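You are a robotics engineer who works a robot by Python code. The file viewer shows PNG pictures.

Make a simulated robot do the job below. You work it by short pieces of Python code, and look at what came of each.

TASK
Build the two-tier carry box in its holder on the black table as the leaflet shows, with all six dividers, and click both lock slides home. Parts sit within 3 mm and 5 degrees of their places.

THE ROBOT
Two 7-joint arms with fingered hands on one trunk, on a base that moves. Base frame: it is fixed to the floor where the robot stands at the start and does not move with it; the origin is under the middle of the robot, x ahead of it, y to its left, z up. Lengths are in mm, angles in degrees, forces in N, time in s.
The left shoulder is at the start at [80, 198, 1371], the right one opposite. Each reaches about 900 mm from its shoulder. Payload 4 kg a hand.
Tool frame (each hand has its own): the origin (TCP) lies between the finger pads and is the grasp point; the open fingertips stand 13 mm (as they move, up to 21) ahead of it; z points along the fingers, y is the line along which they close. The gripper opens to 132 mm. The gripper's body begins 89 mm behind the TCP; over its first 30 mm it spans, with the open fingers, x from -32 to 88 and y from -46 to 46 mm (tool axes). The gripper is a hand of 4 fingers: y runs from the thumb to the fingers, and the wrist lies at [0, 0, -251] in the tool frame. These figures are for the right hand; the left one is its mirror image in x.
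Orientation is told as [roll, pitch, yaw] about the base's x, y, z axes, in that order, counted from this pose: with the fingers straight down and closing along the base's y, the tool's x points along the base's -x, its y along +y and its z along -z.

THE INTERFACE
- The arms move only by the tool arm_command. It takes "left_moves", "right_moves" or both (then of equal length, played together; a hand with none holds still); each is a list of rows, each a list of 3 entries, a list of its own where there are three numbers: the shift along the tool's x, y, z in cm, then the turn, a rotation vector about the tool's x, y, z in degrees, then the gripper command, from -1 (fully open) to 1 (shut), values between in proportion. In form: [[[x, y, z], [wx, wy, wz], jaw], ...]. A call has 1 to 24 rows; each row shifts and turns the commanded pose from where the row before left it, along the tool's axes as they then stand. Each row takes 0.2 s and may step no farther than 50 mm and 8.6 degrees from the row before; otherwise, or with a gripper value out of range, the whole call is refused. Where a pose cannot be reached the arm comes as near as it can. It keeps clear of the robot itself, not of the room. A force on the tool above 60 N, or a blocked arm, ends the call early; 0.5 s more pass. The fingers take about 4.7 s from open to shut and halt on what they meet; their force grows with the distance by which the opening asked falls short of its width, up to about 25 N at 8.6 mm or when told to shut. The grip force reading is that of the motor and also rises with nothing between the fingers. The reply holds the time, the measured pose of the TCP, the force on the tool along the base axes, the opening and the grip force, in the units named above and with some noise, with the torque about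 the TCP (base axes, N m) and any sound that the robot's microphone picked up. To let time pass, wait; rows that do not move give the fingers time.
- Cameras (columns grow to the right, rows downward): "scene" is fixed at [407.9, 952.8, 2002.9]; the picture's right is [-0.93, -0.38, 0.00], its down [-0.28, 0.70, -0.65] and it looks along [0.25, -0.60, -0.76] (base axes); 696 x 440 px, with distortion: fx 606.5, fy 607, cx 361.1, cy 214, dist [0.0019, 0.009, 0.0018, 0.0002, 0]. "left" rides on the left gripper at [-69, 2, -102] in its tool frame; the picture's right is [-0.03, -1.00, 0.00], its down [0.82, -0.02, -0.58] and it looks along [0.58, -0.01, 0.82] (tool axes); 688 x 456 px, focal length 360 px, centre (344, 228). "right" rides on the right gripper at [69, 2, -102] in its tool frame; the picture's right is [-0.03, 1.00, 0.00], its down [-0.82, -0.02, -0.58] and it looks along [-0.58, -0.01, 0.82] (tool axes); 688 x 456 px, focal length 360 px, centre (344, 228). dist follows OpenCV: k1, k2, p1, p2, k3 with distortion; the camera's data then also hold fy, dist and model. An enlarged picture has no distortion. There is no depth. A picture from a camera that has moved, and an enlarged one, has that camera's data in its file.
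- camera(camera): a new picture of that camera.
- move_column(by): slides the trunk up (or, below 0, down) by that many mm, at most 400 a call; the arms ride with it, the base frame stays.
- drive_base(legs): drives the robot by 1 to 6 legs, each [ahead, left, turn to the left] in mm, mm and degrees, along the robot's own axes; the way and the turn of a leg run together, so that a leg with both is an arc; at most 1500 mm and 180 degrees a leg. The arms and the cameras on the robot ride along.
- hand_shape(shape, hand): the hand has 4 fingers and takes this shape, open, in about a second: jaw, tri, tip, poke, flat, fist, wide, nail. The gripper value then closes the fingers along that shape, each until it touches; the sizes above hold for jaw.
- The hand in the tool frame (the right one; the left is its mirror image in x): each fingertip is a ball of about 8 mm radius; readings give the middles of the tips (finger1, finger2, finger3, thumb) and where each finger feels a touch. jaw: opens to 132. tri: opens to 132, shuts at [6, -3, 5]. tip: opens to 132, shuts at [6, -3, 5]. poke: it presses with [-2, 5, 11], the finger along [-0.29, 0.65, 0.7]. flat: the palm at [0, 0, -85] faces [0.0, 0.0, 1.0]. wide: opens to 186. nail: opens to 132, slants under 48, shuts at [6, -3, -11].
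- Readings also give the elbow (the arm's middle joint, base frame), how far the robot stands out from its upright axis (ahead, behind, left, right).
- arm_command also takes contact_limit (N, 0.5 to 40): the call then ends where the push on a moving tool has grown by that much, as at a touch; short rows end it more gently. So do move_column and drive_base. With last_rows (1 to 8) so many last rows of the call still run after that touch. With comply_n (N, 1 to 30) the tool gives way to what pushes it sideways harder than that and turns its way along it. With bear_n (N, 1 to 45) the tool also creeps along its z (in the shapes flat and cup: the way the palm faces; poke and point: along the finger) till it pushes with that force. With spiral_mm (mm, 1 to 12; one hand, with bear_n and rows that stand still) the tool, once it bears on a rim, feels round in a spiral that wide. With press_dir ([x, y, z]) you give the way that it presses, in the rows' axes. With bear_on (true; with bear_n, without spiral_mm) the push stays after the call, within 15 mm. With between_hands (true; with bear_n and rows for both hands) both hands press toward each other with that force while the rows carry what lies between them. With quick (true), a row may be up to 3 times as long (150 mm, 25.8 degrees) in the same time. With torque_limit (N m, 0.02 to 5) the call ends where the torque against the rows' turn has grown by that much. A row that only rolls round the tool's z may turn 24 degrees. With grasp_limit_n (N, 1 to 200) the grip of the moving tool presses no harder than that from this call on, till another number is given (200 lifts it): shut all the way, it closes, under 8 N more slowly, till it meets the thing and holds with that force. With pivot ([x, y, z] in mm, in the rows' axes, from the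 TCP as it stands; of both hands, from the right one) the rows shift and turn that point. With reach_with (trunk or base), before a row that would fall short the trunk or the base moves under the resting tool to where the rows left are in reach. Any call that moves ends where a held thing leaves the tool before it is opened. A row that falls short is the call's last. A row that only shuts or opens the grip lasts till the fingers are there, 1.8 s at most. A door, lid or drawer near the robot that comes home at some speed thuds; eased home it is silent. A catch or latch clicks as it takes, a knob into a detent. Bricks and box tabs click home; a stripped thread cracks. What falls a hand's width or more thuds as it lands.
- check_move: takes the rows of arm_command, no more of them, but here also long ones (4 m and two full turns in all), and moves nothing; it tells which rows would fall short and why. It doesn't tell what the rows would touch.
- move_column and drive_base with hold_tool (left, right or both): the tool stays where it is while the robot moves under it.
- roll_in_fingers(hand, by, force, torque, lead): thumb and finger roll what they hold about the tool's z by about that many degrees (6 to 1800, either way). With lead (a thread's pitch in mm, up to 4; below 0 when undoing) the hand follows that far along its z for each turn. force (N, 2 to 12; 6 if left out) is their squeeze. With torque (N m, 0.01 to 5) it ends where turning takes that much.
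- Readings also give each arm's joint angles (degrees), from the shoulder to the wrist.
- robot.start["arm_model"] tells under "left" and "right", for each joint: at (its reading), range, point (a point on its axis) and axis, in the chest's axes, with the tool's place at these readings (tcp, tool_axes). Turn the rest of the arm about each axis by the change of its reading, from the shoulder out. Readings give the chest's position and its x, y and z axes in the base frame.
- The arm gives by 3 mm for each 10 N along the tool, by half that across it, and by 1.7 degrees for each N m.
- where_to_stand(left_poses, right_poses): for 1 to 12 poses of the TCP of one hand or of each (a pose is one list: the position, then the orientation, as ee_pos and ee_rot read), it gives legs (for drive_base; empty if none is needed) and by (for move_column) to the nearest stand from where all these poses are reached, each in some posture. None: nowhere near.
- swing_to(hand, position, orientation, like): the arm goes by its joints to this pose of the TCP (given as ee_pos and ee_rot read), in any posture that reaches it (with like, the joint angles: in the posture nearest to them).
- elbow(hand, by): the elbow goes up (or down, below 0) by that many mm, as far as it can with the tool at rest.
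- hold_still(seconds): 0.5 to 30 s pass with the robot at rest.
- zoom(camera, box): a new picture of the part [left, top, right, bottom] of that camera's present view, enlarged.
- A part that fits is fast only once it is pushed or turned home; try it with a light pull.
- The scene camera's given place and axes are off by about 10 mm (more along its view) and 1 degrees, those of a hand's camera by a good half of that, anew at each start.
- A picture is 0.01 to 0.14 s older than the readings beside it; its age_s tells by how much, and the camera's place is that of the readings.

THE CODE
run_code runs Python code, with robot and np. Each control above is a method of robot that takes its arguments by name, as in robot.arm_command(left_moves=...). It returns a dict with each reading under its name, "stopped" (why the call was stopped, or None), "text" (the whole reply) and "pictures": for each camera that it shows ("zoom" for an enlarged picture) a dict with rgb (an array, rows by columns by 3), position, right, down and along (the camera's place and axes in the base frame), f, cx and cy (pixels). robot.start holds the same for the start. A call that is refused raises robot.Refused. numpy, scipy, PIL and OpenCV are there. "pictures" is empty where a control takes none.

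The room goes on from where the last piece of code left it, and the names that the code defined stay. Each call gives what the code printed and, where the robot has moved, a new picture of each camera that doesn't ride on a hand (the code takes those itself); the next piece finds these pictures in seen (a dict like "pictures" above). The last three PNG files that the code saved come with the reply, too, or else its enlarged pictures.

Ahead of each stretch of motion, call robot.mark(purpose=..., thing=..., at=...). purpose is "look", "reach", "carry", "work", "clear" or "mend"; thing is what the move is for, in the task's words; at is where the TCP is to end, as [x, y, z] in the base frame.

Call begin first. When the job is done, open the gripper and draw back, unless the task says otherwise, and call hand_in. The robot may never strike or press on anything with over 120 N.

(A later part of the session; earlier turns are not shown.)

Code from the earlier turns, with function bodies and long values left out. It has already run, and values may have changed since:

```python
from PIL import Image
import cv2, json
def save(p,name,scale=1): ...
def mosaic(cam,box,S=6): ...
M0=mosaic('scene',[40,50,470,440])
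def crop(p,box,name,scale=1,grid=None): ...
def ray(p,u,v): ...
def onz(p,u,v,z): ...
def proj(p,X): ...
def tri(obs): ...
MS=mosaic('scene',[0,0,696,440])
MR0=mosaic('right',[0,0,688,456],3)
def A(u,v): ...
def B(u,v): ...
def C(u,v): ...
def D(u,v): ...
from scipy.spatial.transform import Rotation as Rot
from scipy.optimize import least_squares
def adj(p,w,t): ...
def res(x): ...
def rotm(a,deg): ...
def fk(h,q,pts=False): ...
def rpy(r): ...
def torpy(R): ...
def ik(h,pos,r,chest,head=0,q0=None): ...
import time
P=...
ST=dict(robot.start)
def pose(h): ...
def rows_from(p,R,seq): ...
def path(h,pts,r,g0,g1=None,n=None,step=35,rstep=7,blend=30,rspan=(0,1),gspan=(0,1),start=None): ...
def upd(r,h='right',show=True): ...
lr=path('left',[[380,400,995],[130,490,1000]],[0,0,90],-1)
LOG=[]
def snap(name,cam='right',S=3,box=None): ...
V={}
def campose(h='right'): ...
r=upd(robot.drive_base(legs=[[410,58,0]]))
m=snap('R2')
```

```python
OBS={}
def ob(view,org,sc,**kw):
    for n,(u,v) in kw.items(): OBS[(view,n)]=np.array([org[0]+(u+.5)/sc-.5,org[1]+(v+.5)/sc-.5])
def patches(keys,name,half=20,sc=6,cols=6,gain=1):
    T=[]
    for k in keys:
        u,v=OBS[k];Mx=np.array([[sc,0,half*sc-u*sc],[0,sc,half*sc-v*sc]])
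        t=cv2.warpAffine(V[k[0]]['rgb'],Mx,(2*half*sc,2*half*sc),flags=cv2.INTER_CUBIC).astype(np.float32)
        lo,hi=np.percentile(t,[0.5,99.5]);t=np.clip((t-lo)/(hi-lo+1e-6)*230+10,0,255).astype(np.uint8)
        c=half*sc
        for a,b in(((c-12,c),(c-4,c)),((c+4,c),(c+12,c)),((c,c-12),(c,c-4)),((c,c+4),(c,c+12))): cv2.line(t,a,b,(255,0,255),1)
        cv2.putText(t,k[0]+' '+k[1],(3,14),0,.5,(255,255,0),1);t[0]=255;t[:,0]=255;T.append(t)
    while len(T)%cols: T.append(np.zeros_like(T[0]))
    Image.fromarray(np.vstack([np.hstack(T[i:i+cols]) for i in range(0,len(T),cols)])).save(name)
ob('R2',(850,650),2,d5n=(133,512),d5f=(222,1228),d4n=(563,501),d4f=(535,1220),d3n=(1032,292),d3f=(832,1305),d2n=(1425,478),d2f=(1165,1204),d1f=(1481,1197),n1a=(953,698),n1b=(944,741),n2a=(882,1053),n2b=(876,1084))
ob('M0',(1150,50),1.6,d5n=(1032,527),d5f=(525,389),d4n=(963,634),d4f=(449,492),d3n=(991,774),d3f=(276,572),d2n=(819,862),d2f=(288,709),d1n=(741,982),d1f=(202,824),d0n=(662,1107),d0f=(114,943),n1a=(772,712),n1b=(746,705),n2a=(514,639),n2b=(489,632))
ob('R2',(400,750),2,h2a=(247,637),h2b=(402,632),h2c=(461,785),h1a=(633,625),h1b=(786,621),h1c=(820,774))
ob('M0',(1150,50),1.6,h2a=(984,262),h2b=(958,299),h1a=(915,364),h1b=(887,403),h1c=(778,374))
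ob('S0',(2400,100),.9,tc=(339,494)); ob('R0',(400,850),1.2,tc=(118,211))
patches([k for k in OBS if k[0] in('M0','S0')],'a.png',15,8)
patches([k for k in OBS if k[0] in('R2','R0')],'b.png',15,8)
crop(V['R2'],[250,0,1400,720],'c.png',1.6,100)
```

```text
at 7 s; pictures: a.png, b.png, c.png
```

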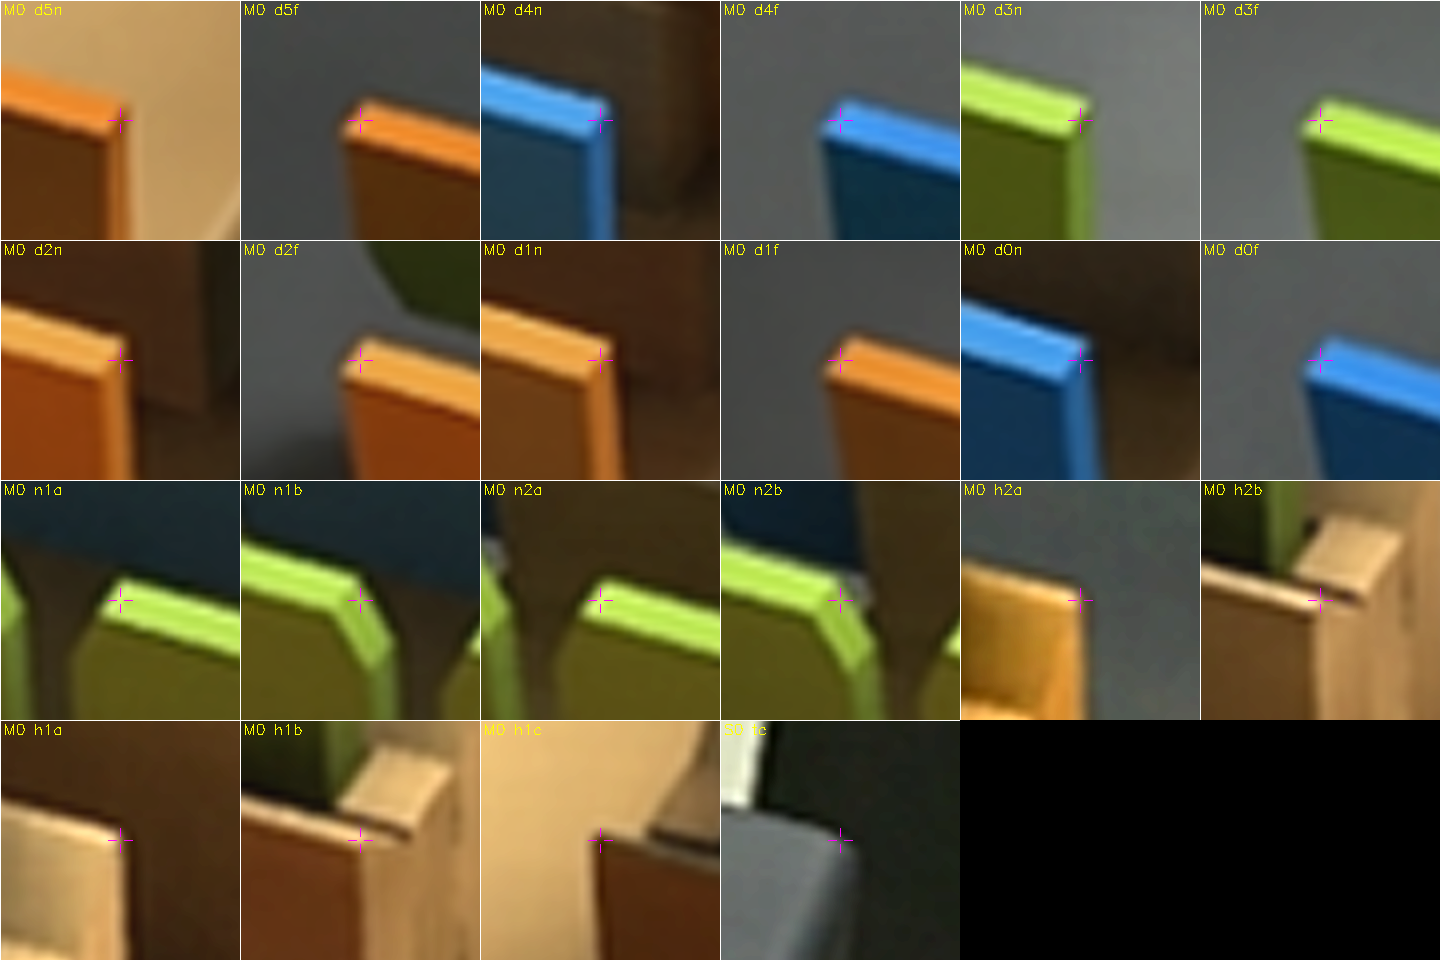

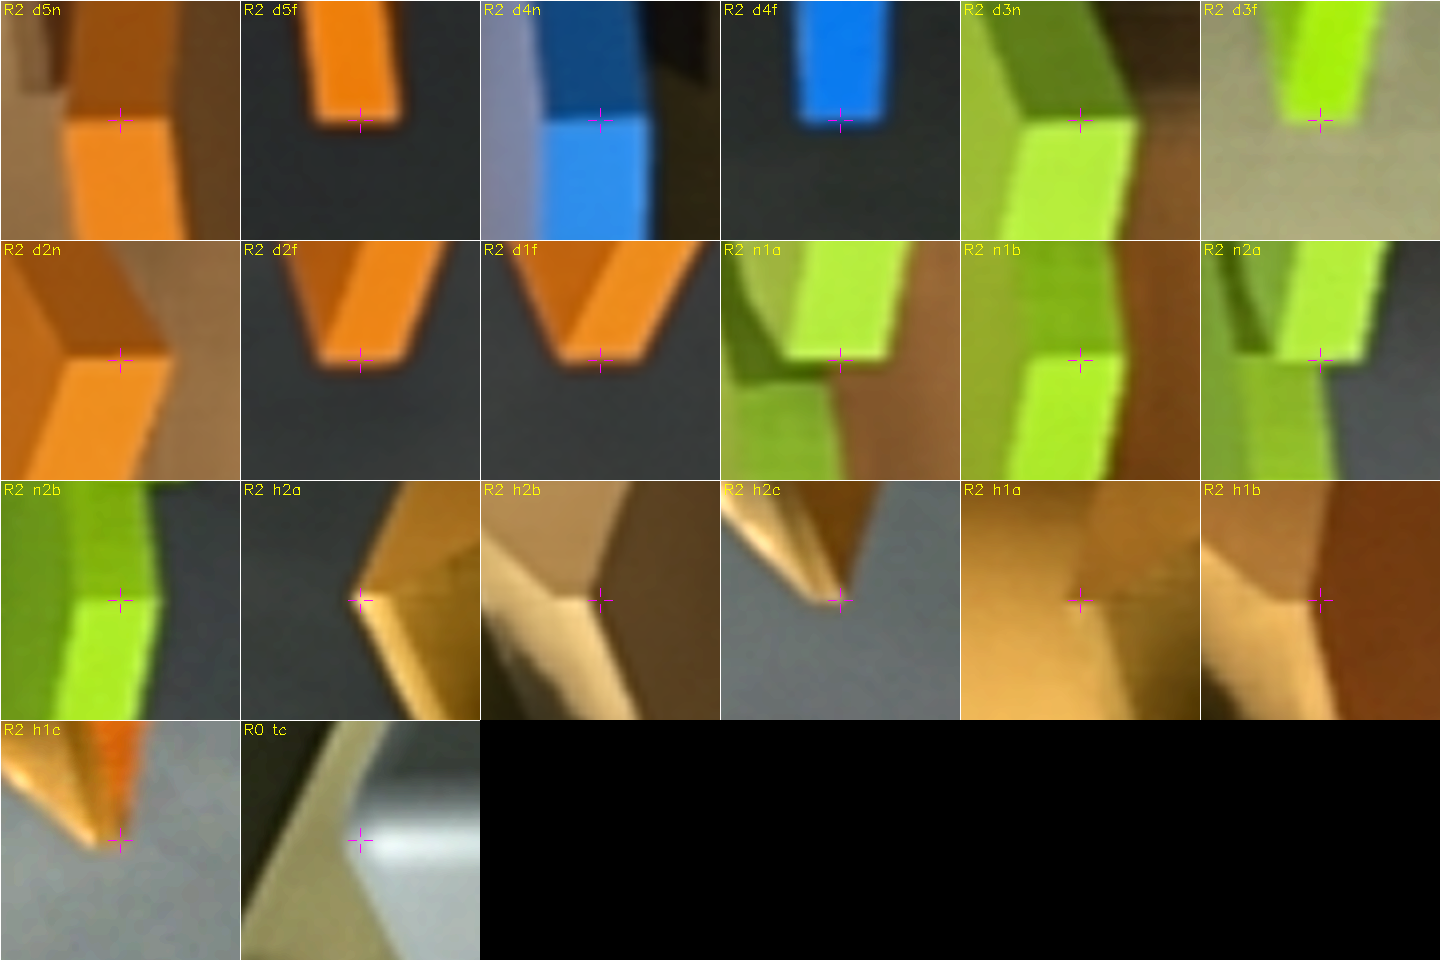

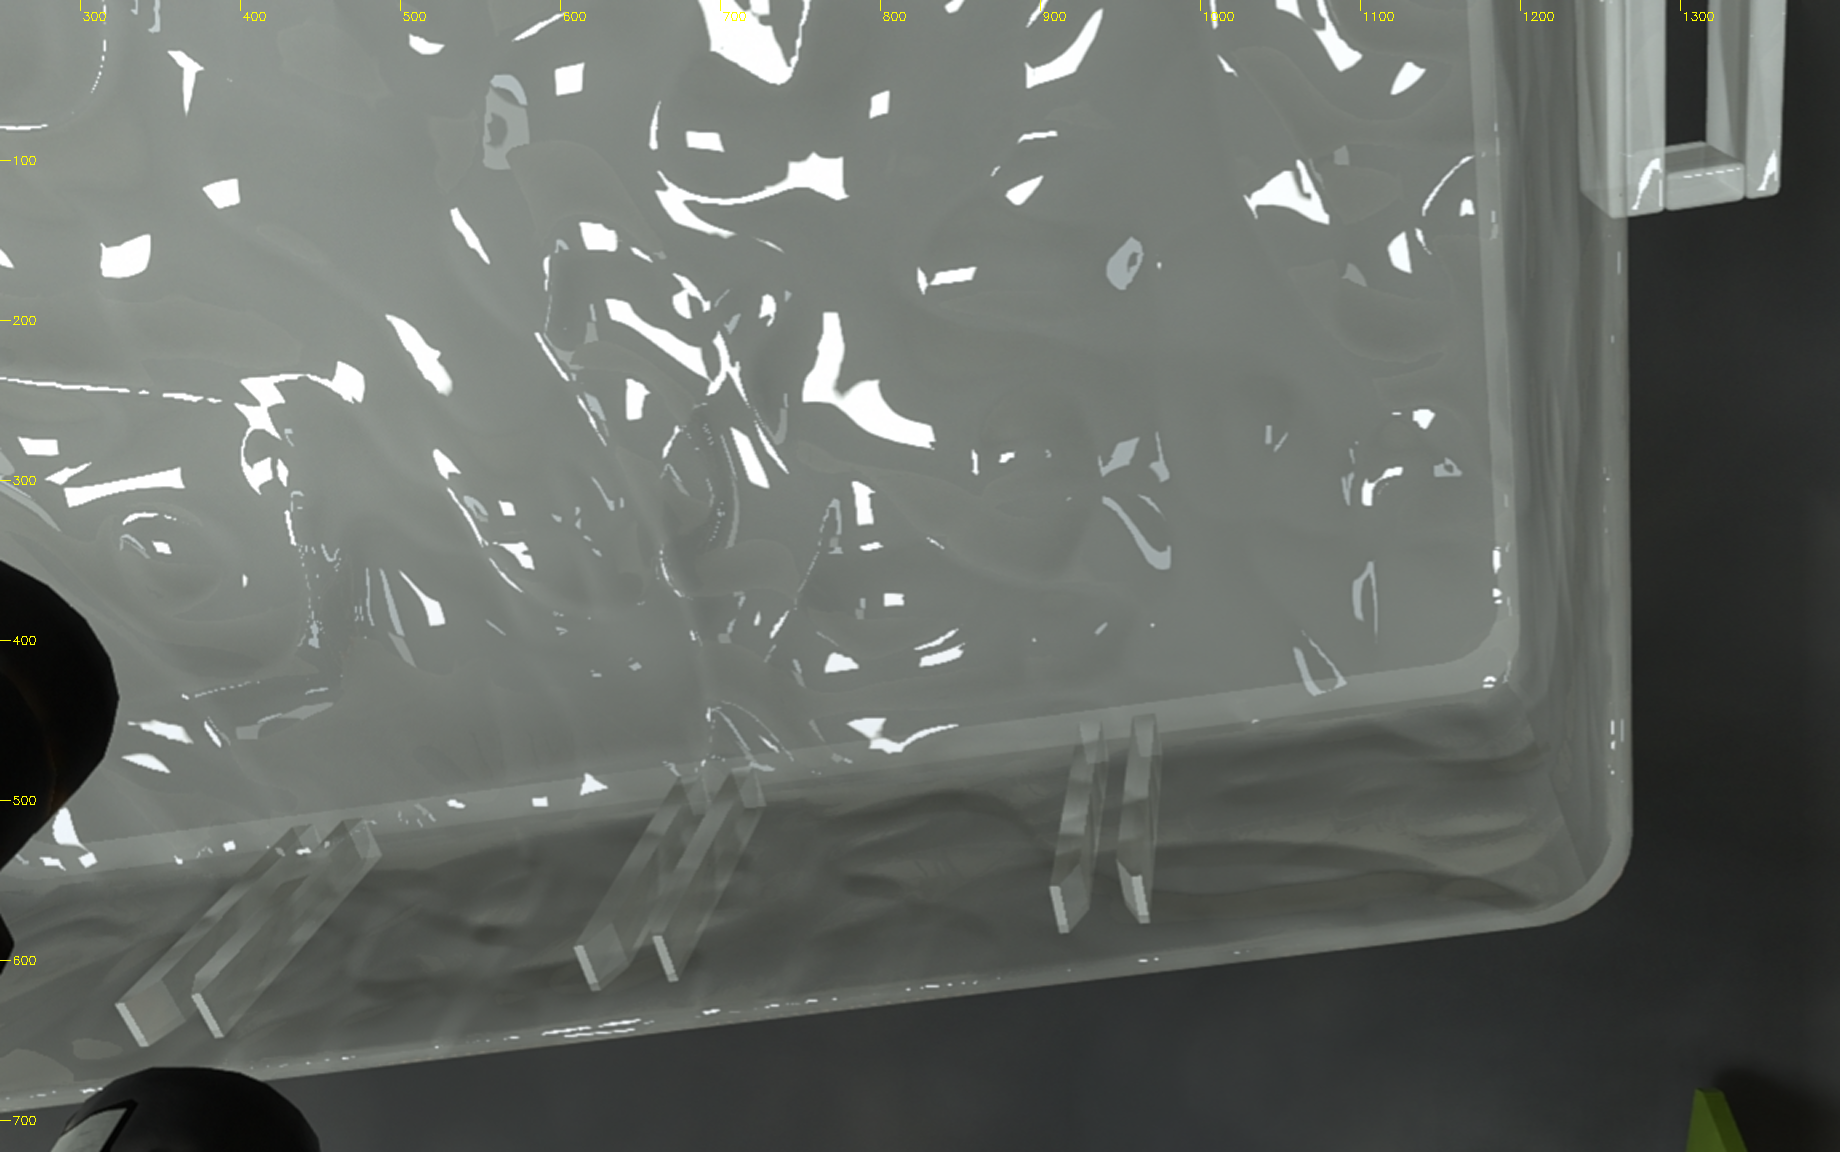

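```python
def nudge(view,sc=8,**kw):
    for n,d in kw.items(): OBS[(view,n)]=OBS[(view,n)]+np.array(d)/sc
nudge('M0',d5n=(-3,0),d5f=(-7,-2),d4f=(-7,-3),d3f=(-7,-3),d2n=(-5,0),d2f=(-7,-3),d1f=(-4,-3),d0n=(-3,2),d0f=(-4,-2),n1a=(-9,-2),n1b=(-8,-6),n2a=(-7,-2),n2b=(-7,-2),h2b=(-6,12),h1b=(-2,8),h1c=(-6,-4))
nudge('R2',d5n=(-3,0),d5f=(-2,4),d4n=(-4,0),d4f=(2,4),d3f=(0,4),d2n=(0,-3),d2f=(0,5),d1f=(0,2),n1a=(-3,0),n1b=(-3,-4),h2b=(-12,-3),h1b=(-12,0),h1a=(-12,0),h2a=(-5,-4),h1c=(3,6))
ob('R2',(250,0),1.6,uf1=(132,1024),uf2=(208,1015),uf3=(587,967),uf4=(665,958),uf5=(1059,908),uf6=(1140,899))
ob('M0',(1850,150),2,uf1=(364,267),uf2=(355,292),uf3=(304,415),uf4=(294,441),uf5=(242,570),uf6=(231,597),un1=(1027,391),un2=(1019,417),un3=(979,544),un4=(971,571),un5=(929,705),un6=(922,733))
ob('R0',(400,850),1.2,un1=(471,534),un2=(505,531),un3=(677,517),un4=(712,514),un5=(886,498),un6=(922,496))
# tool-fixed points: names start with 'R_' or 'L_'
ob('R2',(0,0),.8,R_t4=(185,348),R_t1=(1418,302),R_t3=(305,590),R_t2=(1323,553))
ob('S0',(2400,100),.9,R_t2=(697,735),R_t1=(779,757),L_t1=(160,1337),L_t2=(252,1367),R_s1=(821,390),R_s2=(893,401),R_k1=(744,582),R_k2=(828,604))
ob('S2',(2100,300),2,R_t2=(166,913),R_t1=(330,957),R_t4=(561,532),R_s1=(294,153),R_s2=(445,177),R_k1=(206,578),R_k2=(374,621))
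PRI={'R_t1':([18,74,5],1.),'R_t2':([-18,74,5],1.),'R_t3':([-18,-74,5],1.),'R_t4':([18,-74,5],1.),'L_t1':([-18,74,5],1.),'L_t2':([18,74,5],1.),'L_t3':([18,-74,5],1.),'L_t4':([-18,-74,5],1.)}
def camR(p): return np.array([p['right'],p['down'],p['along']]).T
for n in ('R0','R2'):
    st=V[n]['st'];R=rpy(st['right_ee_rot']);print(R.T@(V[n]['position']-st['right_ee_pos']),np.round(R.T@camR(V[n]),4).T.tolist())
patches([k for k in OBS if k[1][0] in 'uRL'],'a.png',30,4,cols=8)
```

```text
[  71.2    2.6 -100.7] [[-0.0242, 0.9997, -0.001], [-0.8166, -0.0204, -0.5769], [-0.5767, -0.0131, 0.8169]]
[ 67.48   2.76 -99.9 ] [[-0.0242, 0.9996, 0.0012], [-0.816, -0.019, -0.5779], [-0.5777, -0.015, 0.8161]]
at 7 s; pictures: a.png
```

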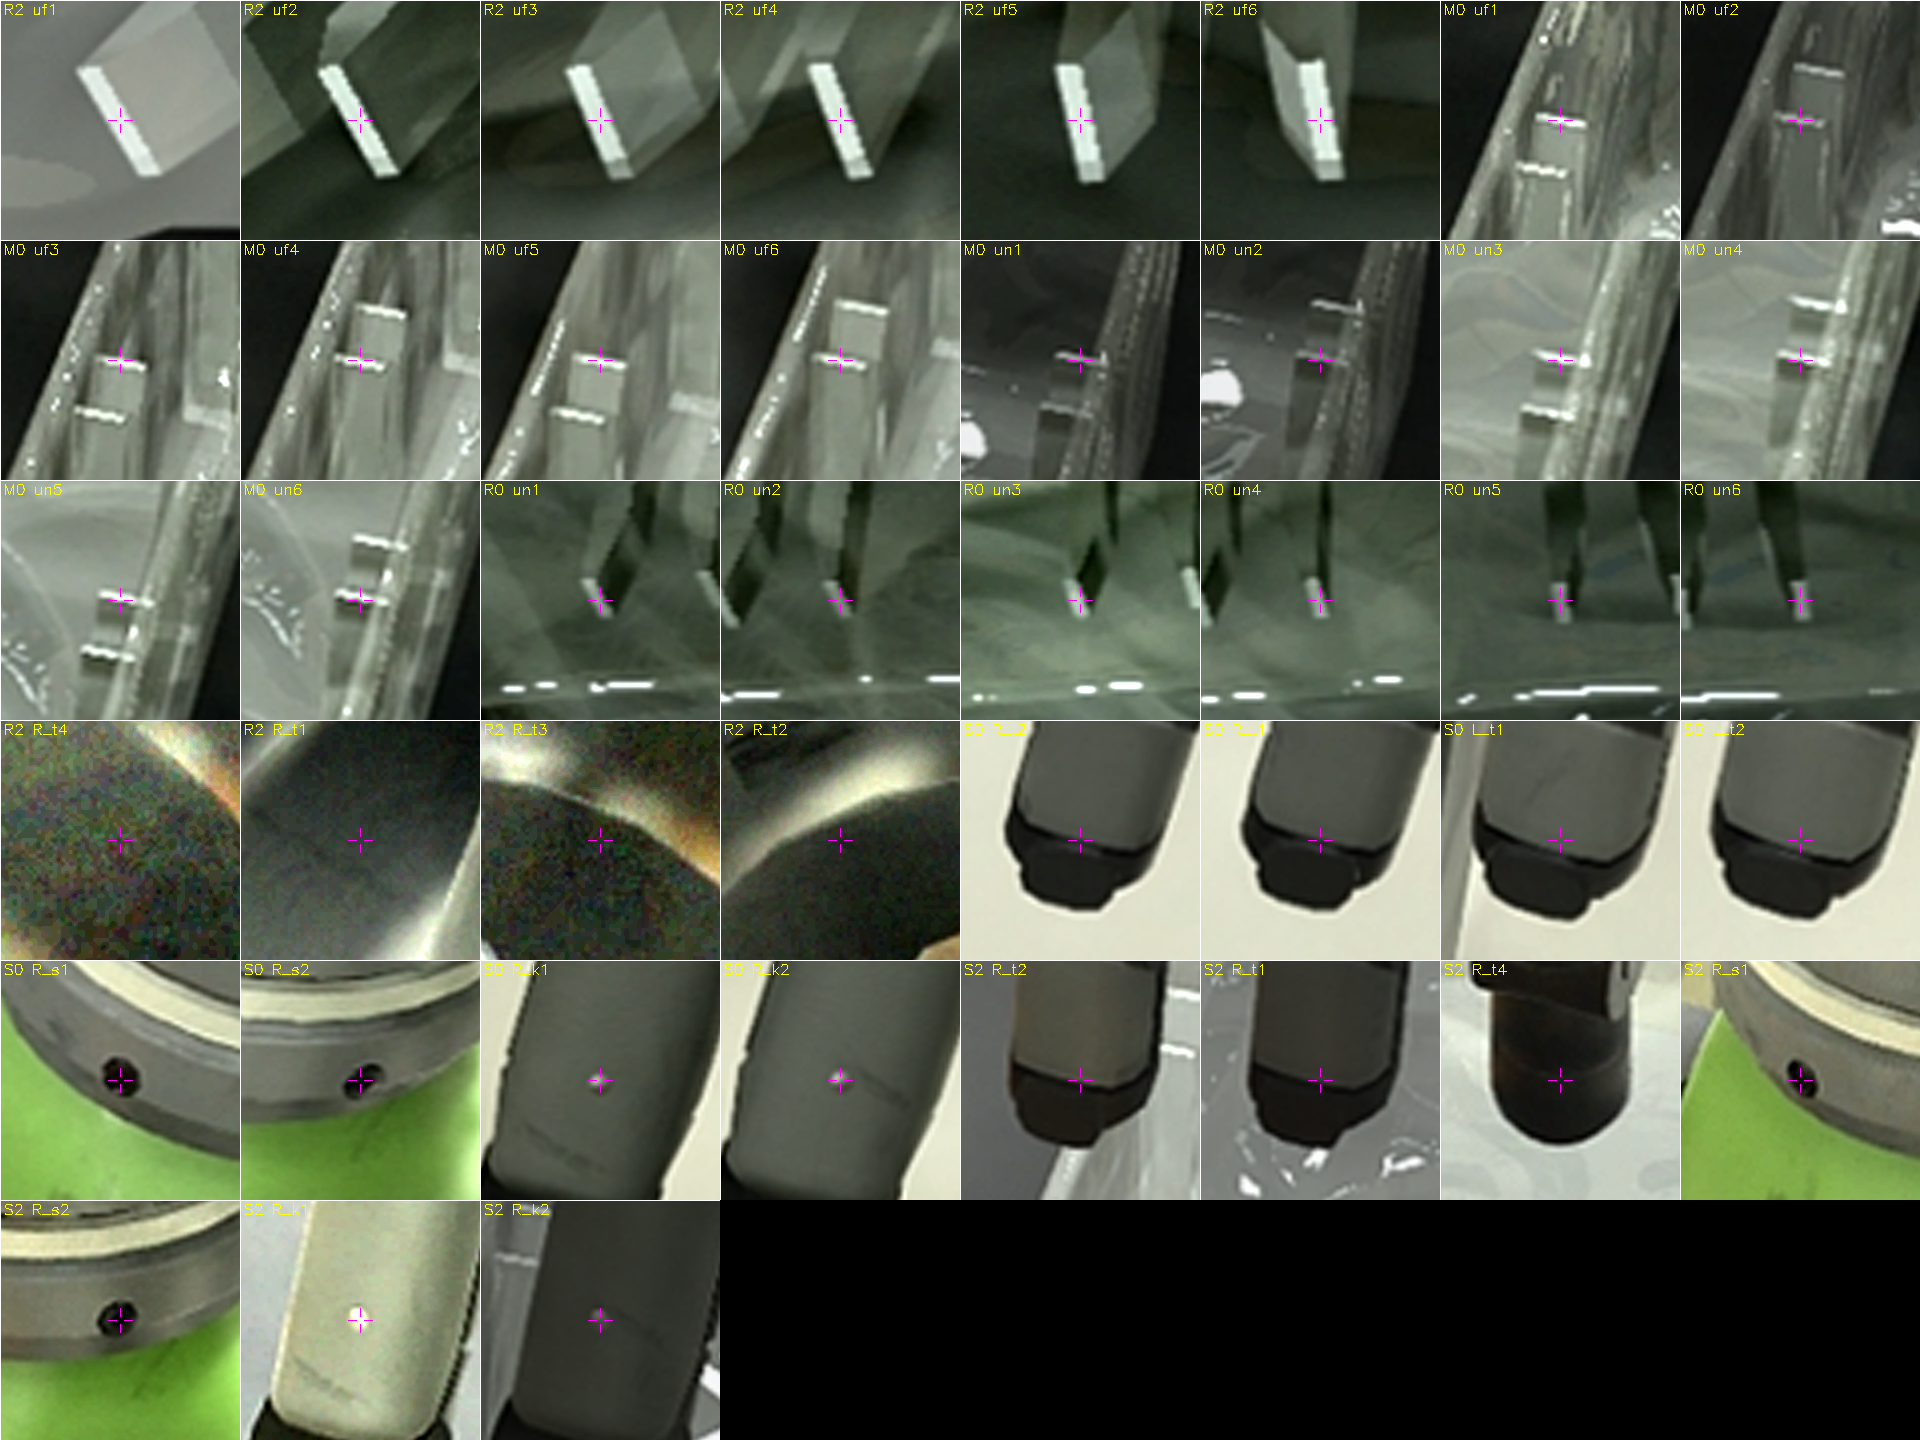

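```python
from scipy.sparse import lil_matrix
def orth(M): U,_,Vt=np.linalg.svd(M);return U@Vt
NOM={'right':(np.array([69,2,-101.7]),orth(np.array([[-0.0248,0.9997,0],[-0.8163,-0.0200,-0.5773],[-0.5772,-0.0143,0.8165]]).T)),
     'left':(np.array([-69,2,-101.7]),orth(np.array([[-0.0253,-0.9997,0],[0.8163,-0.0205,-0.5773],[0.5772,-0.0146,0.8165]]).T))}
def rv(w): return Rot.from_rotvec(np.radians(w)).as_matrix()
def tkey(view,h): return (V[view]['st']['time'],h)
SIG={}; CONS=[]; SOL={}
def BA(verbose=True):
    global SOL
    names=sorted({k[1] for k in OBS}); poses={}
    for (v,n) in OBS:
        hs=set()
        if V[v]['cam']!='scene': hs.add(V[v]['cam'])
        if n[:2]=='R_': hs.add('right')
        if n[:2]=='L_': hs.add('left')
        for h in hs:
            st=V[v]['st'];poses.setdefault(tkey(v,h),[(np.array(st[h+'_ee_pos']),rpy(st[h+'_ee_rot']))])
    for v in V:
        h=V[v]['cam']
        if h!='scene' and tkey(v,h) in poses and len(poses[tkey(v,h)])==1:
            Rt=orth(camR(V[v]))@NOM[h][1].T;poses[tkey(v,h)].append((V[v]['position']-Rt@NOM[h][0],Rt))
    keys=['scene','right','left']+list(poses);idx={k:6*i for i,k in enumerate(keys)};o=6*len(keys)
    idx.update({n:o+3*i for i,n in enumerate(names)});x0=np.zeros(o+3*len(names))
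    def unpack(x):
        T={k:(m[0][0]+x[idx[k]+3:idx[k]+6],rv(x[idx[k]:idx[k]+3])@m[0][1]) for k,m in poses.items()}
        MT={h:(NOM[h][0]+x[idx[h]+3:idx[h]+6],rv(x[idx[h]:idx[h]+3])@NOM[h][1]) for h in('right','left')}
        SC=(MS['position']+x[3:6],rv(x[:3])@RS)
        Cm={}
        for v in V:
            h=V[v]['cam']
            if h=='scene': Cm[v]=SC
            elif tkey(v,h) in T: t,R=T[tkey(v,h)];Cm[v]=(t+R@MT[h][0],R@MT[h][1])
        return T,MT,SC,Cm,{n:x[idx[n]:idx[n]+3] for n in names}
    RS=orth(camR(MS))
    for k in keys:
        if k in SOL: x0[idx[k]:idx[k]+6]=SOL[k]
    if 'scene' not in SOL: x0[:6]=[0.16,0.98,-0.33,-4,15,0]
    T,MT,SC,Cm,_=unpack(x0)
    for n in names:
        if n in SOL: X=SOL[n]
        elif n in PRI: X=PRI[n][0]
        else:
            A_=np.zeros((3,3));b=np.zeros(3);c=set()
            for (v,m),uv in OBS.items():
                if m!=n: continue
                t,R=Cm[v];d=R@np.r_[(uv-[V[v]['cx'],V[v]['cy']])/V[v]['f'],1];d/=np.linalg.norm(d)
                if n[1]=='_': tt,RR=T[tkey(v,'right' if n[0]=='R' else 'left')];t=RR.T@(t-tt);d=RR.T@d
                Pm=np.eye(3)-np.outer(d,d);A_+=Pm;b+=Pm@t;c.add(tuple(np.round(t)))
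            X=np.linalg.solve(A_,b) if len(c)>1 else (t+d*(900-t[2])/d[2] if n[1]!='_' else t+d*max(100,-t@d))
        x0[idx[n]:idx[n]+3]=X
    OK=list(OBS);UV=np.array([OBS[k]+.5-[V[k[0]]['cx'],V[k[0]]['cy']] for k in OK]);FF=np.array([V[k[0]]['f'] for k in OK])
    SG=np.array([SIG.get(k,SIG.get(k[1],(6 if V[k[0]]['cam']!='scene' else 2) if k[1][1:3]=='_t' else 0.8)) for k in OK])
    def f(x):
        T,MT,SC,Cm,P=unpack(x);Xc=np.zeros((len(OK),3))
        for i,(v,n) in enumerate(OK):
            X=P[n]
            if n[1]=='_': t,R=T[tkey(v,'right' if n[0]=='R' else 'left')];X=t+R@X
            t,R=Cm[v];Xc[i]=(X-t)@R
        r=[((Xc[:,:2]/Xc[:,2:]*FF[:,None]-UV)/SG[:,None]).ravel(),x[:3]/1,x[3:6]/12,x[6:9]/.5,x[9:12]/5,x[12:15]/.5,x[15:18]/5]
        for k,ms in poses.items():
            for (t,R) in ms:
                E=T[k][1]@R.T;r+=[(T[k][0]-t)/0.9,np.degrees([E[2,1]-E[1,2],E[0,2]-E[2,0],E[1,0]-E[0,1]])/2/.09]
        for n in names:
            r.append((P[n]-PRI[n][0])/PRI[n][1] if n in PRI else (P[n]-x0[idx[n]:idx[n]+3])/500)
        for c in CONS: r.append(np.ravel(c(P)))
        return np.concatenate(r)
    s=least_squares(f,x0,method='trf',loss='soft_l1',f_scale=2,max_nfev=15,ftol=1e-5,x_scale='jac')
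    global TP,MOUNT,SCN,CAMS,P
    TP,MOUNT,SCN,CAMS,P=unpack(s.x)
    SOL={k:s.x[idx[k]:idx[k]+6] for k in keys};SOL.update(P)
    global SD
    sd=np.sqrt(np.diag(np.linalg.pinv(s.jac.T@s.jac)));SD={k:sd[idx[k]:idx[k]+(6 if k in keys else 3)] for k in idx}
    e=s.fun[:2*len(OK)].reshape(-1,2)
    print('cost',round(s.cost,1),'rms',e.std().round(2),'bad',[(k,(e[i]*SG[i]).round(1).tolist()) for i,k in enumerate(OK) if np.abs(e[i]).max()>2.5])
    if verbose:
        for k in keys: print(k,SOL[k],SD[k])
def cal(v):
    p=dict(V[v]) if isinstance(v,str) else dict(v);h=p['cam']
    if h=='scene': t,R=SCN
    elif isinstance(v,str) and v in CAMS: t,R=CAMS[v]
    else:
        Rt=orth(camR(p))@NOM[h][1].T;tt=p['position']-Rt@NOM[h][0]
        tt=(tt+p['st'][h+'_ee_pos'])/2;Rt=orth(Rt+rpy(p['st'][h+'_ee_rot']))
        t,R=tt+Rt@MOUNT[h][0],Rt@MOUNT[h][1]
    p.update(position=t,right=R[:,0],down=R[:,1],along=R[:,2],cx=p['cx']-.5,cy=p['cy']-.5);return p
def samez(ns,s=.2): return lambda P:(lambda z:(z-z.mean())/s)(np.array([P[n][2] for n in ns if n in P]))
CONS[:]=[samez(['d%d%s'%(i,e) for i in (1,2,5) for e in 'nf']),samez(['d%d%s'%(i,e) for i in (0,4) for e in 'nf']),samez(['d3n','d3f','n1a','n1b','n2a','n2b']),samez(['h1a','h1b','h1c','h2a','h2b','h2c']),samez(['u%s%d'%(e,i) for i in range(1,7) for e in 'nf'])]
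SIG['tc']=2.5
t0=time.time();BA();print(time.time()-t0)
for n in P: print(n,P[n],SD[n])
```

```text
cost 577.9 rms 2.45 bad [(('R2', 'd5f'), [0.3, -3.5]), (('R2', 'd4f'), [-0.7, -2.4]), (('M0', 'd5n'), [5.5, -3.8]), (('M0', 'd5f'), [-1.1, -2.4]), (('M0', 'd4f'), [-3.5, -1.0]), (('M0', 'd3n'), [6.0, 1.0]), (('M0', 'd2n'), [3.6, 2.7]), (('M0', 'd1n'), [-0.1, 5.8]), (('M0', 'd1f'), [-0.1, 2.1]), (('R2', 'h1c'), [0.0, -3.3]), (('M0', 'h2a'), [-1.6, -7.7]), (('M0', 'h2b'), [-1.4, -6.0]), (('M0', 'h1a'), [-1.2, -5.0]), (('M0', 'h1b'), [-1.1, -3.4]), (('M0', 'h1c'), [-1.9, -2.2]), (('M0', 'uf1'), [0.1, -2.2]), (('M0', 'uf2'), [1.7, -2.6]), (('M0', 'uf3'), [5.0, 0.3]), (('M0', 'uf4'), [4.5, 0.7]), (('M0', 'uf5'), [4.4, 4.7]), (('M0', 'uf6'), [4.1, 5.3]), (('M0', 'un5'), [-0.3, 3.4]), (('M0', 'un6'), [-0.3, 3.1]), (('R2', 'R_t4'), [43.6, 6.5]), (('R2', 'R_t1'), [-7.8, 44.1]), (('R2', 'R_t2'), [-8.0, 21.5]), (('S0', 'R_t1'), [5.8, 1.7]), (('S2', 'R_t4'), [6.8, -1.6])]
scene [ 0.15  0.98 -0.36 -4.67 15.78  0.28] [0.22 0.18 0.18 5.47 4.1  6.35]
right [-0.07  0.28  0.09 -4.12 -0.37  0.76] [0.22 0.22 0.18 1.4  1.38 1.53]
left [ 0.  0. -0.  0.  0. -0.] [0.5 0.5 0.5 5.  5.  5. ]
(6.6, 'right') [-0.02  0.24 -0.03  1.57 -0.17 -0.51] [0.06 0.13 0.07 0.72 0.66 0.68]
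(0.0, 'right') [ 0.25  0.59 -0.06 -0.24 -1.21 -1.42] [0.11 0.19 0.07 0.75 0.89 0.68]
(0.0, 'left') [-0.    0.    0.01 -1.07 -0.05 -0.07] [0.09 0.09 0.09 1.04 0.85 0.87]
0.7425284385681152
L_t1 [-17.58  73.97   5.03] [0.83 0.86 0.93]
L_t2 [18.88 73.97  5.05] [0.87 0.86 0.93]
R_k1 [-17.28  48.52 -63.53] [1.39 3.48 3.24]
R_k2 [ 19.52  49.47 -64.08] [1.36 3.51 3.25]
R_s1 [  -9.93   23.79 -152.52] [1.5  3.77 3.35]
R_s2 [  19.59   17.73 -150.98] [1.48 3.78 3.34]
R_t1 [21.57 75.58  4.76] [1.27 0.94 0.8 ]
R_t2 [-15.88  74.93   5.35] [1.16 0.89 0.8 ]
R_t3 [-15.79 -79.53   4.7 ] [1.41 2.27 0.97]
R_t4 [ 23.35 -77.73   5.17] [1.54 1.96 0.96]
d0f [1081.38   36.79  906.35] [2.21 1.67 1.32]
d0n [920.21  35.89 906.47] [1.67 1.39 1.32]
d1f [1080.41  -10.93  907.62] [2.13 1.68 1.34]
d1n [919.95 -12.58 904.51] [2.31 3.73 1.98]
d2f [1081.1   -61.38  907.74] [2.15 1.67 1.33]
d2n [918.03 -62.01 907.4 ] [1.76 1.34 1.33]
d3f [1111.46 -111.56  908.  ] [2.31 1.77 1.29]
d3n [ 887.89 -113.11  907.75] [1.68 1.32 1.25]
d4f [1084.06 -162.58  906.88] [2.52 1.78 1.32]
d4n [ 920.73 -163.63  906.49] [1.75 1.46 1.29]
d5f [1083.43 -213.17  907.53] [2.37 1.88 1.35]
d5n [ 919.05 -214.43  908.8 ] [2.23 1.66 1.77]
h1a [ 986.5  -276.62  901.32] [2.24 1.99 1.45]
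h1b [ 986.12 -255.22  901.32] [2.19 1.89 1.45]
h1c [1021.82 -254.8   901.42] [2.36 1.92 1.46]
h2a [ 987.82 -330.75  901.3 ] [2.38 2.32 1.46]
h2b [ 987.22 -309.09  901.3 ] [2.32 2.18 1.46]
h2c [1025.37 -309.33  901.15] [2.55 2.22 1.47]
n1a [ 956.22 -112.43  907.62] [1.8  1.43 1.25]
n1b [ 964.45 -112.49  907.65] [1.81 1.45 1.25]
n2a [1036.37 -111.98  907.84] [2.02 1.6  1.26]
n2b [1044.34 -111.95  907.91] [2.05 1.62 1.27]
tc [ 623.4  -440.43  846.5 ] [2.45 2.81 2.38]
uf1 [ 849.6  -332.85  897.01] [2.28 3.56 2.76]
uf2 [ 846.31 -319.84  900.52] [2.21 3.25 2.68]
uf3 [ 837.78 -267.7   904.46] [1.7  2.06 1.53]
uf4 [ 836.73 -257.84  904.47] [1.69 1.98 1.53]
uf5 [ 830.61 -208.84  904.63] [1.65 1.58 1.54]
uf6 [ 829.6  -199.01  904.6 ] [1.64 1.52 1.54]
un1 [ 687.78 -338.47  906.07] [1.7  1.87 1.51]
un2 [ 686.74 -328.96  905.95] [1.67 1.84 1.5 ]
un3 [ 681.31 -281.44  906.31] [1.53 1.71 1.42]
un4 [ 680.17 -271.87  906.28] [1.51 1.69 1.41]
un5 [ 674.93 -224.8   905.66] [1.4  1.59 1.4 ]
un6 [ 673.52 -215.22  906.04] [1.38 1.57 1.39]
at 7 s; pictures: none, as the robot has not moved
```

```python
_ls=least_squares
def least_squares(f,x0,**kw):
    if kw.get('loss')=='soft_l1':
        s=_ls(f,x0,method='lm'); return _ls(f,s.x,loss='soft_l1',f_scale=2,max_nfev=20)
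    return _ls(f,x0,**kw)
SOL={}
t0=time.time();BA();print(time.time()-t0)
for n in P: print(n,P[n],SD[n])
```

```text
cost 17.4 rms 0.24 bad []
scene [ 0.49  1.07 -0.39 -1.98 13.76 10.16] [0.13 0.13 0.13 4.13 2.97 4.45]
right [ -0.73   0.4    0.32 -13.22   0.78   5.62] [0.13 0.12 0.13 0.64 0.75 0.87]
left [-0.  0. -0. -0. -0.  0.] [0.5 0.5 0.5 5.  5.  5. ]
(6.6, 'right') [-0.06 -0.01  0.    0.59  0.1  -1.24] [0.06 0.06 0.06 0.68 0.61 0.6 ]
(0.0, 'right') [ 0.06  0.02  0.03 -0.55  0.56 -0.22] [0.06 0.06 0.06 0.72 0.62 0.56]
(0.0, 'left') [-0.    0.    0.01 -0.4   0.04 -0.06] [0.09 0.09 0.09 0.84 0.83 0.86]
0.5883371829986572
L_t1 [-18.03  74.04   5.02] [0.78 0.85 0.93]
L_t2 [18.53 74.01  5.05] [0.81 0.85 0.93]
R_k1 [-18.96  51.49 -66.6 ] [0.79 2.26 2.07]
R_k2 [ 17.78  52.12 -67.15] [0.76 2.29 2.1 ]
R_s1 [ -12.47   25.34 -154.85] [0.84 2.39 2.07]
R_s2 [  17.07   19.27 -153.46] [0.82 2.42 2.1 ]
R_t1 [18.47 74.24  5.22] [0.63 0.7  0.73]
R_t2 [-18.31  74.05   5.37] [0.65 0.69 0.74]
R_t3 [-18.61 -73.94   4.61] [0.83 0.81 0.88]
R_t4 [ 18.25 -74.53   4.59] [0.7  0.85 0.86]
d0f [1083.54   38.44  907.06] [1.64 1.34 1.06]
d0n [922.03  37.56 907.06] [1.25 1.14 1.06]
d1f [1083.7   -11.24  907.09] [1.57 1.28 1.04]
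d1n [922.21 -12.29 907.06] [1.22 1.13 1.04]
d2f [1083.75  -61.16  907.07] [1.56 1.26 1.04]
d2n [922.12 -61.93 907.04] [1.17 1.03 1.01]
d3f [1113.56 -110.74  907.1 ] [1.66 1.31 1.04]
d3n [ 892.37 -111.88  907.07] [1.11 0.97 1.  ]
d4f [1083.88 -160.68  907.06] [1.6  1.27 1.05]
d4n [ 922.42 -161.5   907.07] [1.19 1.02 1.03]
d5f [1084.01 -210.38  907.05] [1.63 1.32 1.04]
d5n [ 922.5  -211.14  907.04] [1.21 1.05 1.03]
h1a [ 985.31 -270.65  902.06] [1.45 1.24 1.07]
h1b [ 985.37 -250.16  902.06] [1.43 1.2  1.07]
h1c [1020.99 -250.13  902.12] [1.53 1.26 1.07]
h2a [ 985.47 -322.29  902.11] [1.5  1.35 1.08]
h2b [ 985.4  -301.73  902.1 ] [1.48 1.3  1.07]
h2c [1021.11 -301.75  902.09] [1.66 1.37 1.08]
n1a [ 959.14 -111.5   907.09] [1.25 1.06 1.01]
n1b [ 967.19 -111.59  907.13] [1.26 1.07 1.01]
n2a [1038.58 -111.12  907.09] [1.45 1.18 1.02]
n2b [1046.52 -111.1   907.14] [1.47 1.2  1.03]
tc [ 622.51 -430.03  851.31] [1.83 1.86 1.82]
uf1 [ 845.16 -314.79  909.09] [1.13 1.22 0.98]
uf2 [ 844.13 -305.44  909.11] [1.12 1.19 0.98]
uf3 [ 839.03 -259.6   909.09] [1.07 1.05 0.97]
uf4 [ 838.07 -250.34  909.09] [1.06 1.02 0.97]
uf5 [ 832.88 -204.34  909.09] [1.03 0.94 0.97]
uf6 [ 831.99 -195.06  909.08] [1.03 0.92 0.96]
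un1 [ 687.24 -332.53  909.09] [1.05 1.05 0.97]
un2 [ 686.24 -323.23  909.07] [1.03 1.04 0.97]
un3 [ 681.43 -276.96  909.12] [0.96 0.98 0.97]
un4 [ 680.37 -267.6   909.12] [0.95 0.97 0.97]
un5 [ 675.38 -221.64  908.98] [0.9  0.92 0.96]
un6 [ 674.23 -212.27  909.1 ] [0.88 0.92 0.96]
at 7 s; pictures: none, as the robot has not moved
```

```python
def onplane(p,u,v,X0,nrm):
    o,d=ray(p,u,v);nrm=np.array(nrm,float);return o+d*((np.array(X0)-o)@nrm)/(d@nrm)
c0=cal('M0')
print('green bottom',onplane(c0,*A(987,896),P['d3n']+[0,1.5,0],[0,1,0]))
print('orange bottom',onplane(c0,*A(818,984),P['d2n']+[0,1.5,0],[0,1,0]))
print('blue bottom',onplane(c0,*A(665,1229),P['d0n']+[0,1.5,0],[0,1,0]),onplane(c0,*A(394,1090),P['d0n']+[0,1.5,0],[0,1,0]))
print('green notch',onplane(c0,*A(759,774),P['n1a']+[0,1.5,0],[0,1,0]))
ob('M0',(1400,650),1.6,lf1=(464,308),lf2=(449,332),lf3=(332,530),lf4=(316,557),ln1=(1047,489),ln2=(1036,514),ln3=(933,722),ln4=(920,751),lr1=(834,213),lr2=(864,222),ll1=(493,845),ll2=(524,855))
patches([k for k in OBS if k[1][0]=='l'],'a.png',20,7,cols=6)
crop(M0,[1850,720,2020,900],'b.png',6,50)
crop(M0,[1620,1140,1790,1300],'c.png',6,50)
```

```text
green bottom [ 893.95 -110.38  861.02]
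orange bottom [923.52 -60.43 861.  ]
blue bottom [923.35  39.06 860.85] [1001.83   39.06  883.2 ]
green notch [ 963.14 -110.    883.25]
at 7 s; pictures: a.png, b.png, c.png
```

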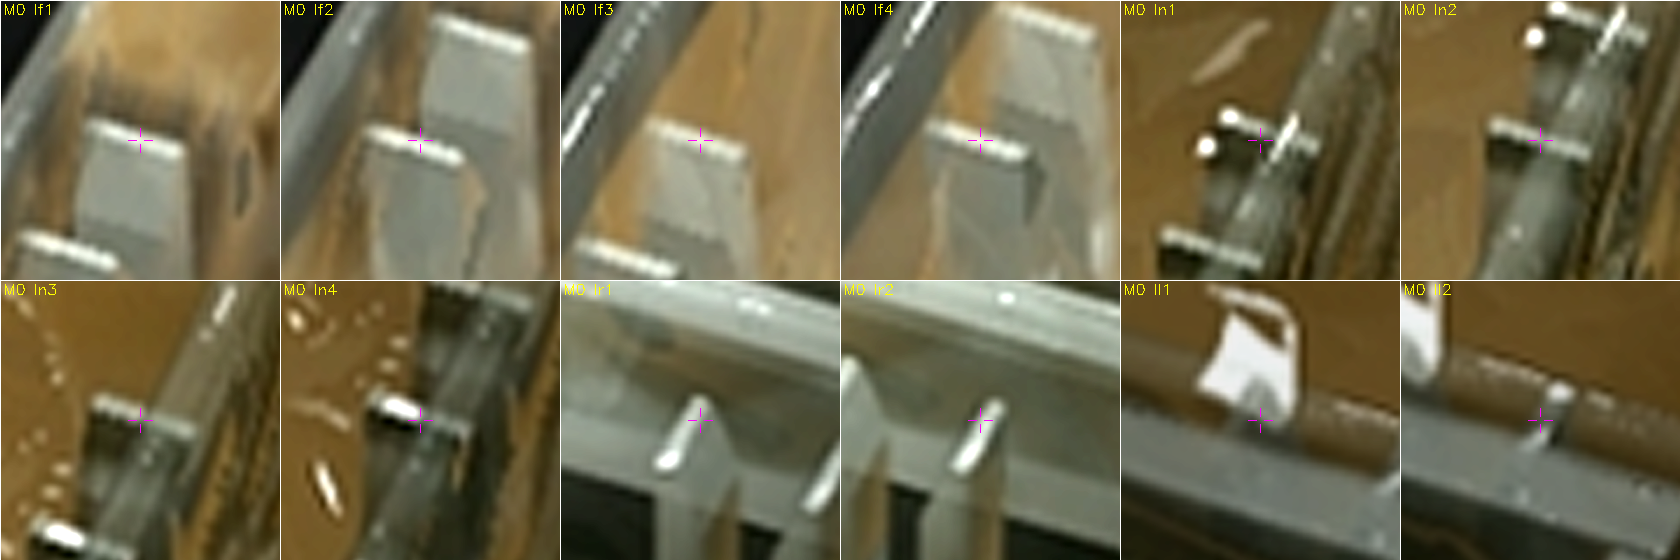

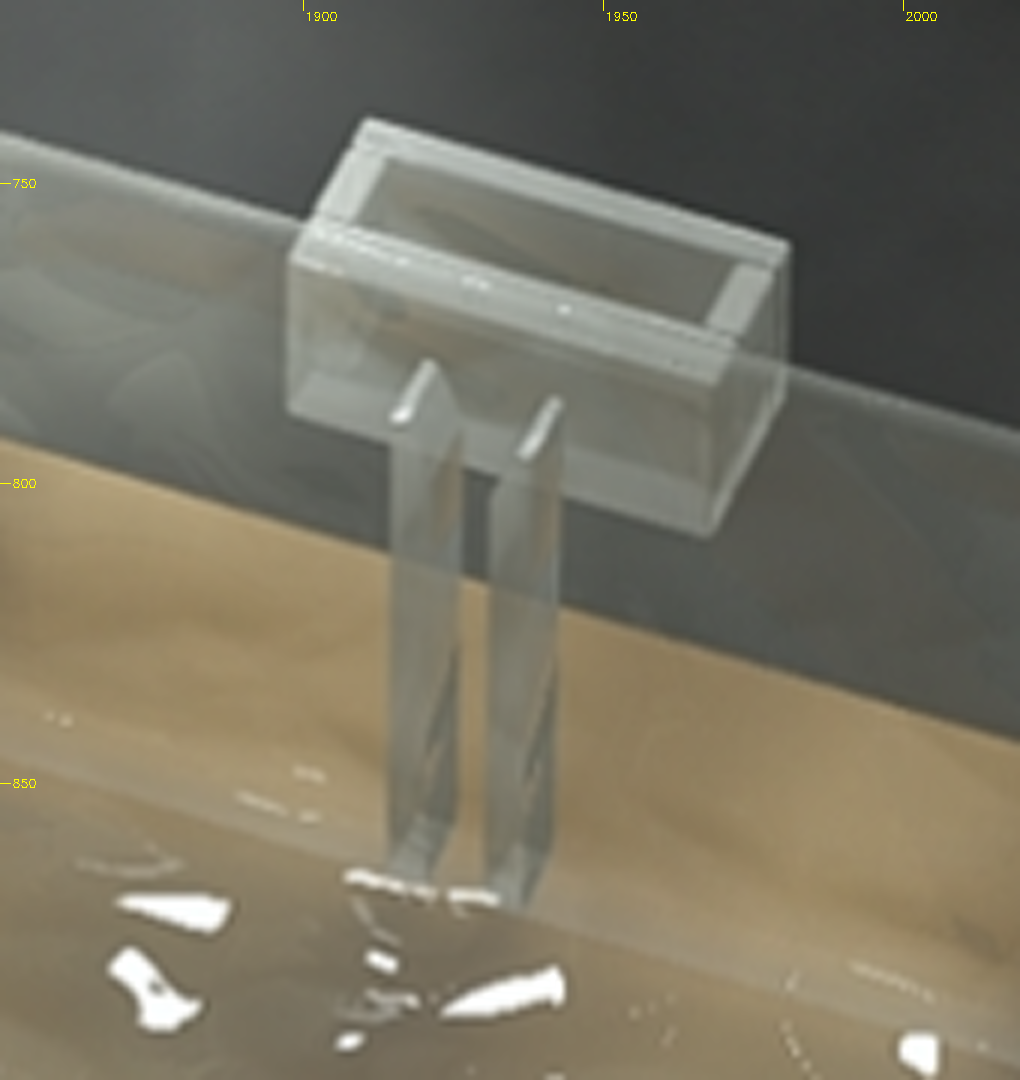

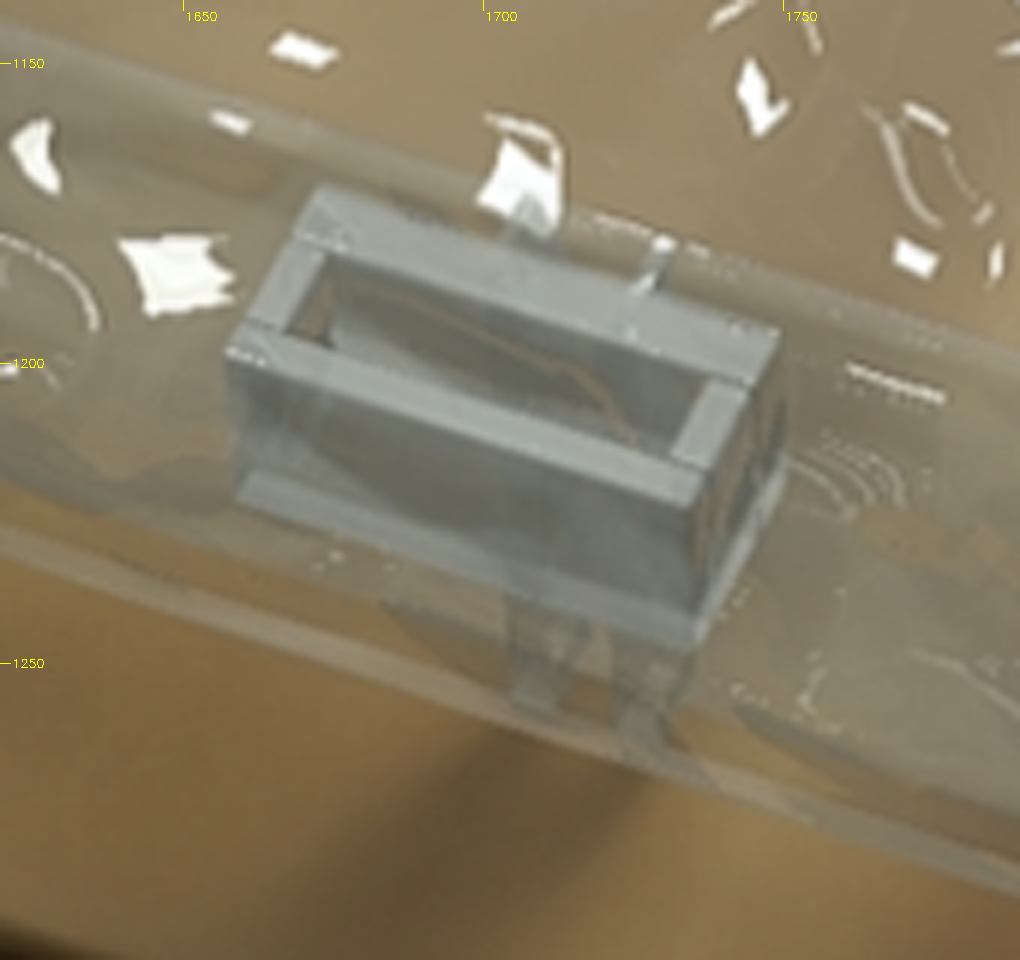

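```python
nudge('M0',7,lf1=(-3,-2),lf2=(-6,3),lf3=(-3,-2),lf4=(-3,0),ln1=(9,-7),ln2=(0,-3),ln3=(3,-3),ln4=(0,-5),lr1=(-15,12),lr2=(0,15),ll2=(8,-4));OBS.pop(('M0','ll1'))
def G(w): return 1-2*w/132
def est(h='right'):
    p=campose(h);Rt=orth(camR(p))@NOM[h][1].T;tt=p['position']-Rt@NOM[h][0]
    return (tt+ST[h+'_ee_pos'])/2,orth(Rt+rpy(ST[h+'_ee_rot']))
CMD={'right':TP[(6.6,'right')],'left':est('left')};GR={'right':-1,'left':-1}
def go(h,pts,r=None,g=None,kw={},extra=0,check=False,**k):
    rows=path(h,pts,r,GR[h],g,start=CMD[h],**k)
    rows+=[[[0,0,0],[0,0,0],rows[-1][2]]]*extra
    if check:
        print(len(rows),robot.check_move(**{h+'_moves':rows})['text']);return
    res=upd(robot.arm_command(**{h+'_moves':rows},**kw),h)
    e=est(h)
    if res['stopped'] is None:
        CMD[h]=(np.array(pts[-1],float),CMD[h][1] if r is None else (rpy(r) if np.ndim(r)==1 else r))
    else: CMD[h]=e; print(res['text'][:400])
    GR[h]=rows[-1][2]
    print('   rows',len(rows),'est',e[0],torpy(e[1]),'err',e[0]-CMD[h][0],'chest z',ST['chest position'][2],'J',ST[h+'_joint angles'])
    LOG.append((h,res['time'],CMD[h],e))
    return res
print(CMD['right'][0],torpy(CMD['right'][1]))
robot.mark(purpose='reach',thing='long green divider',at=[1003,-111.3,897])
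r=go('right',[[985,-114,965],[1003,-111.3,930]],[0,0,0.3],G(26),n=19)
m=snap('R3');crop(m,[0,0,2064,1368],'a.png',0.8,100)
m=snap('S3','scene',6,[230,20,420,200]);crop(m,[0,0,1140,1080],'b.png',1.2,100)
```

```text
[ 794.09 -185.    986.76] [ 0.04 -0.01  0.5 ]
t 11.5 stopped: None | right [1004.5, -113.7, 930.2] [0.1, 0.1, 0.5] F [0.2, -0.1, 0.7] T [0.03, 0.02, 0.0] open 26.5 grip 0.0
    {"right joints allow a turn about the tool's z of": [130.0, -230.0]}
   rows 19 est [1003.83 -113.32  929.59] [0.02 0.06 0.44] err [ 0.83 -2.02 -0.41] chest z 1377.7 J [-2.0, 19.0, 31.5, 54.3, 131.5, 132.3, 43.5]
at 12 s; pictures: scene, a.png, b.png
```

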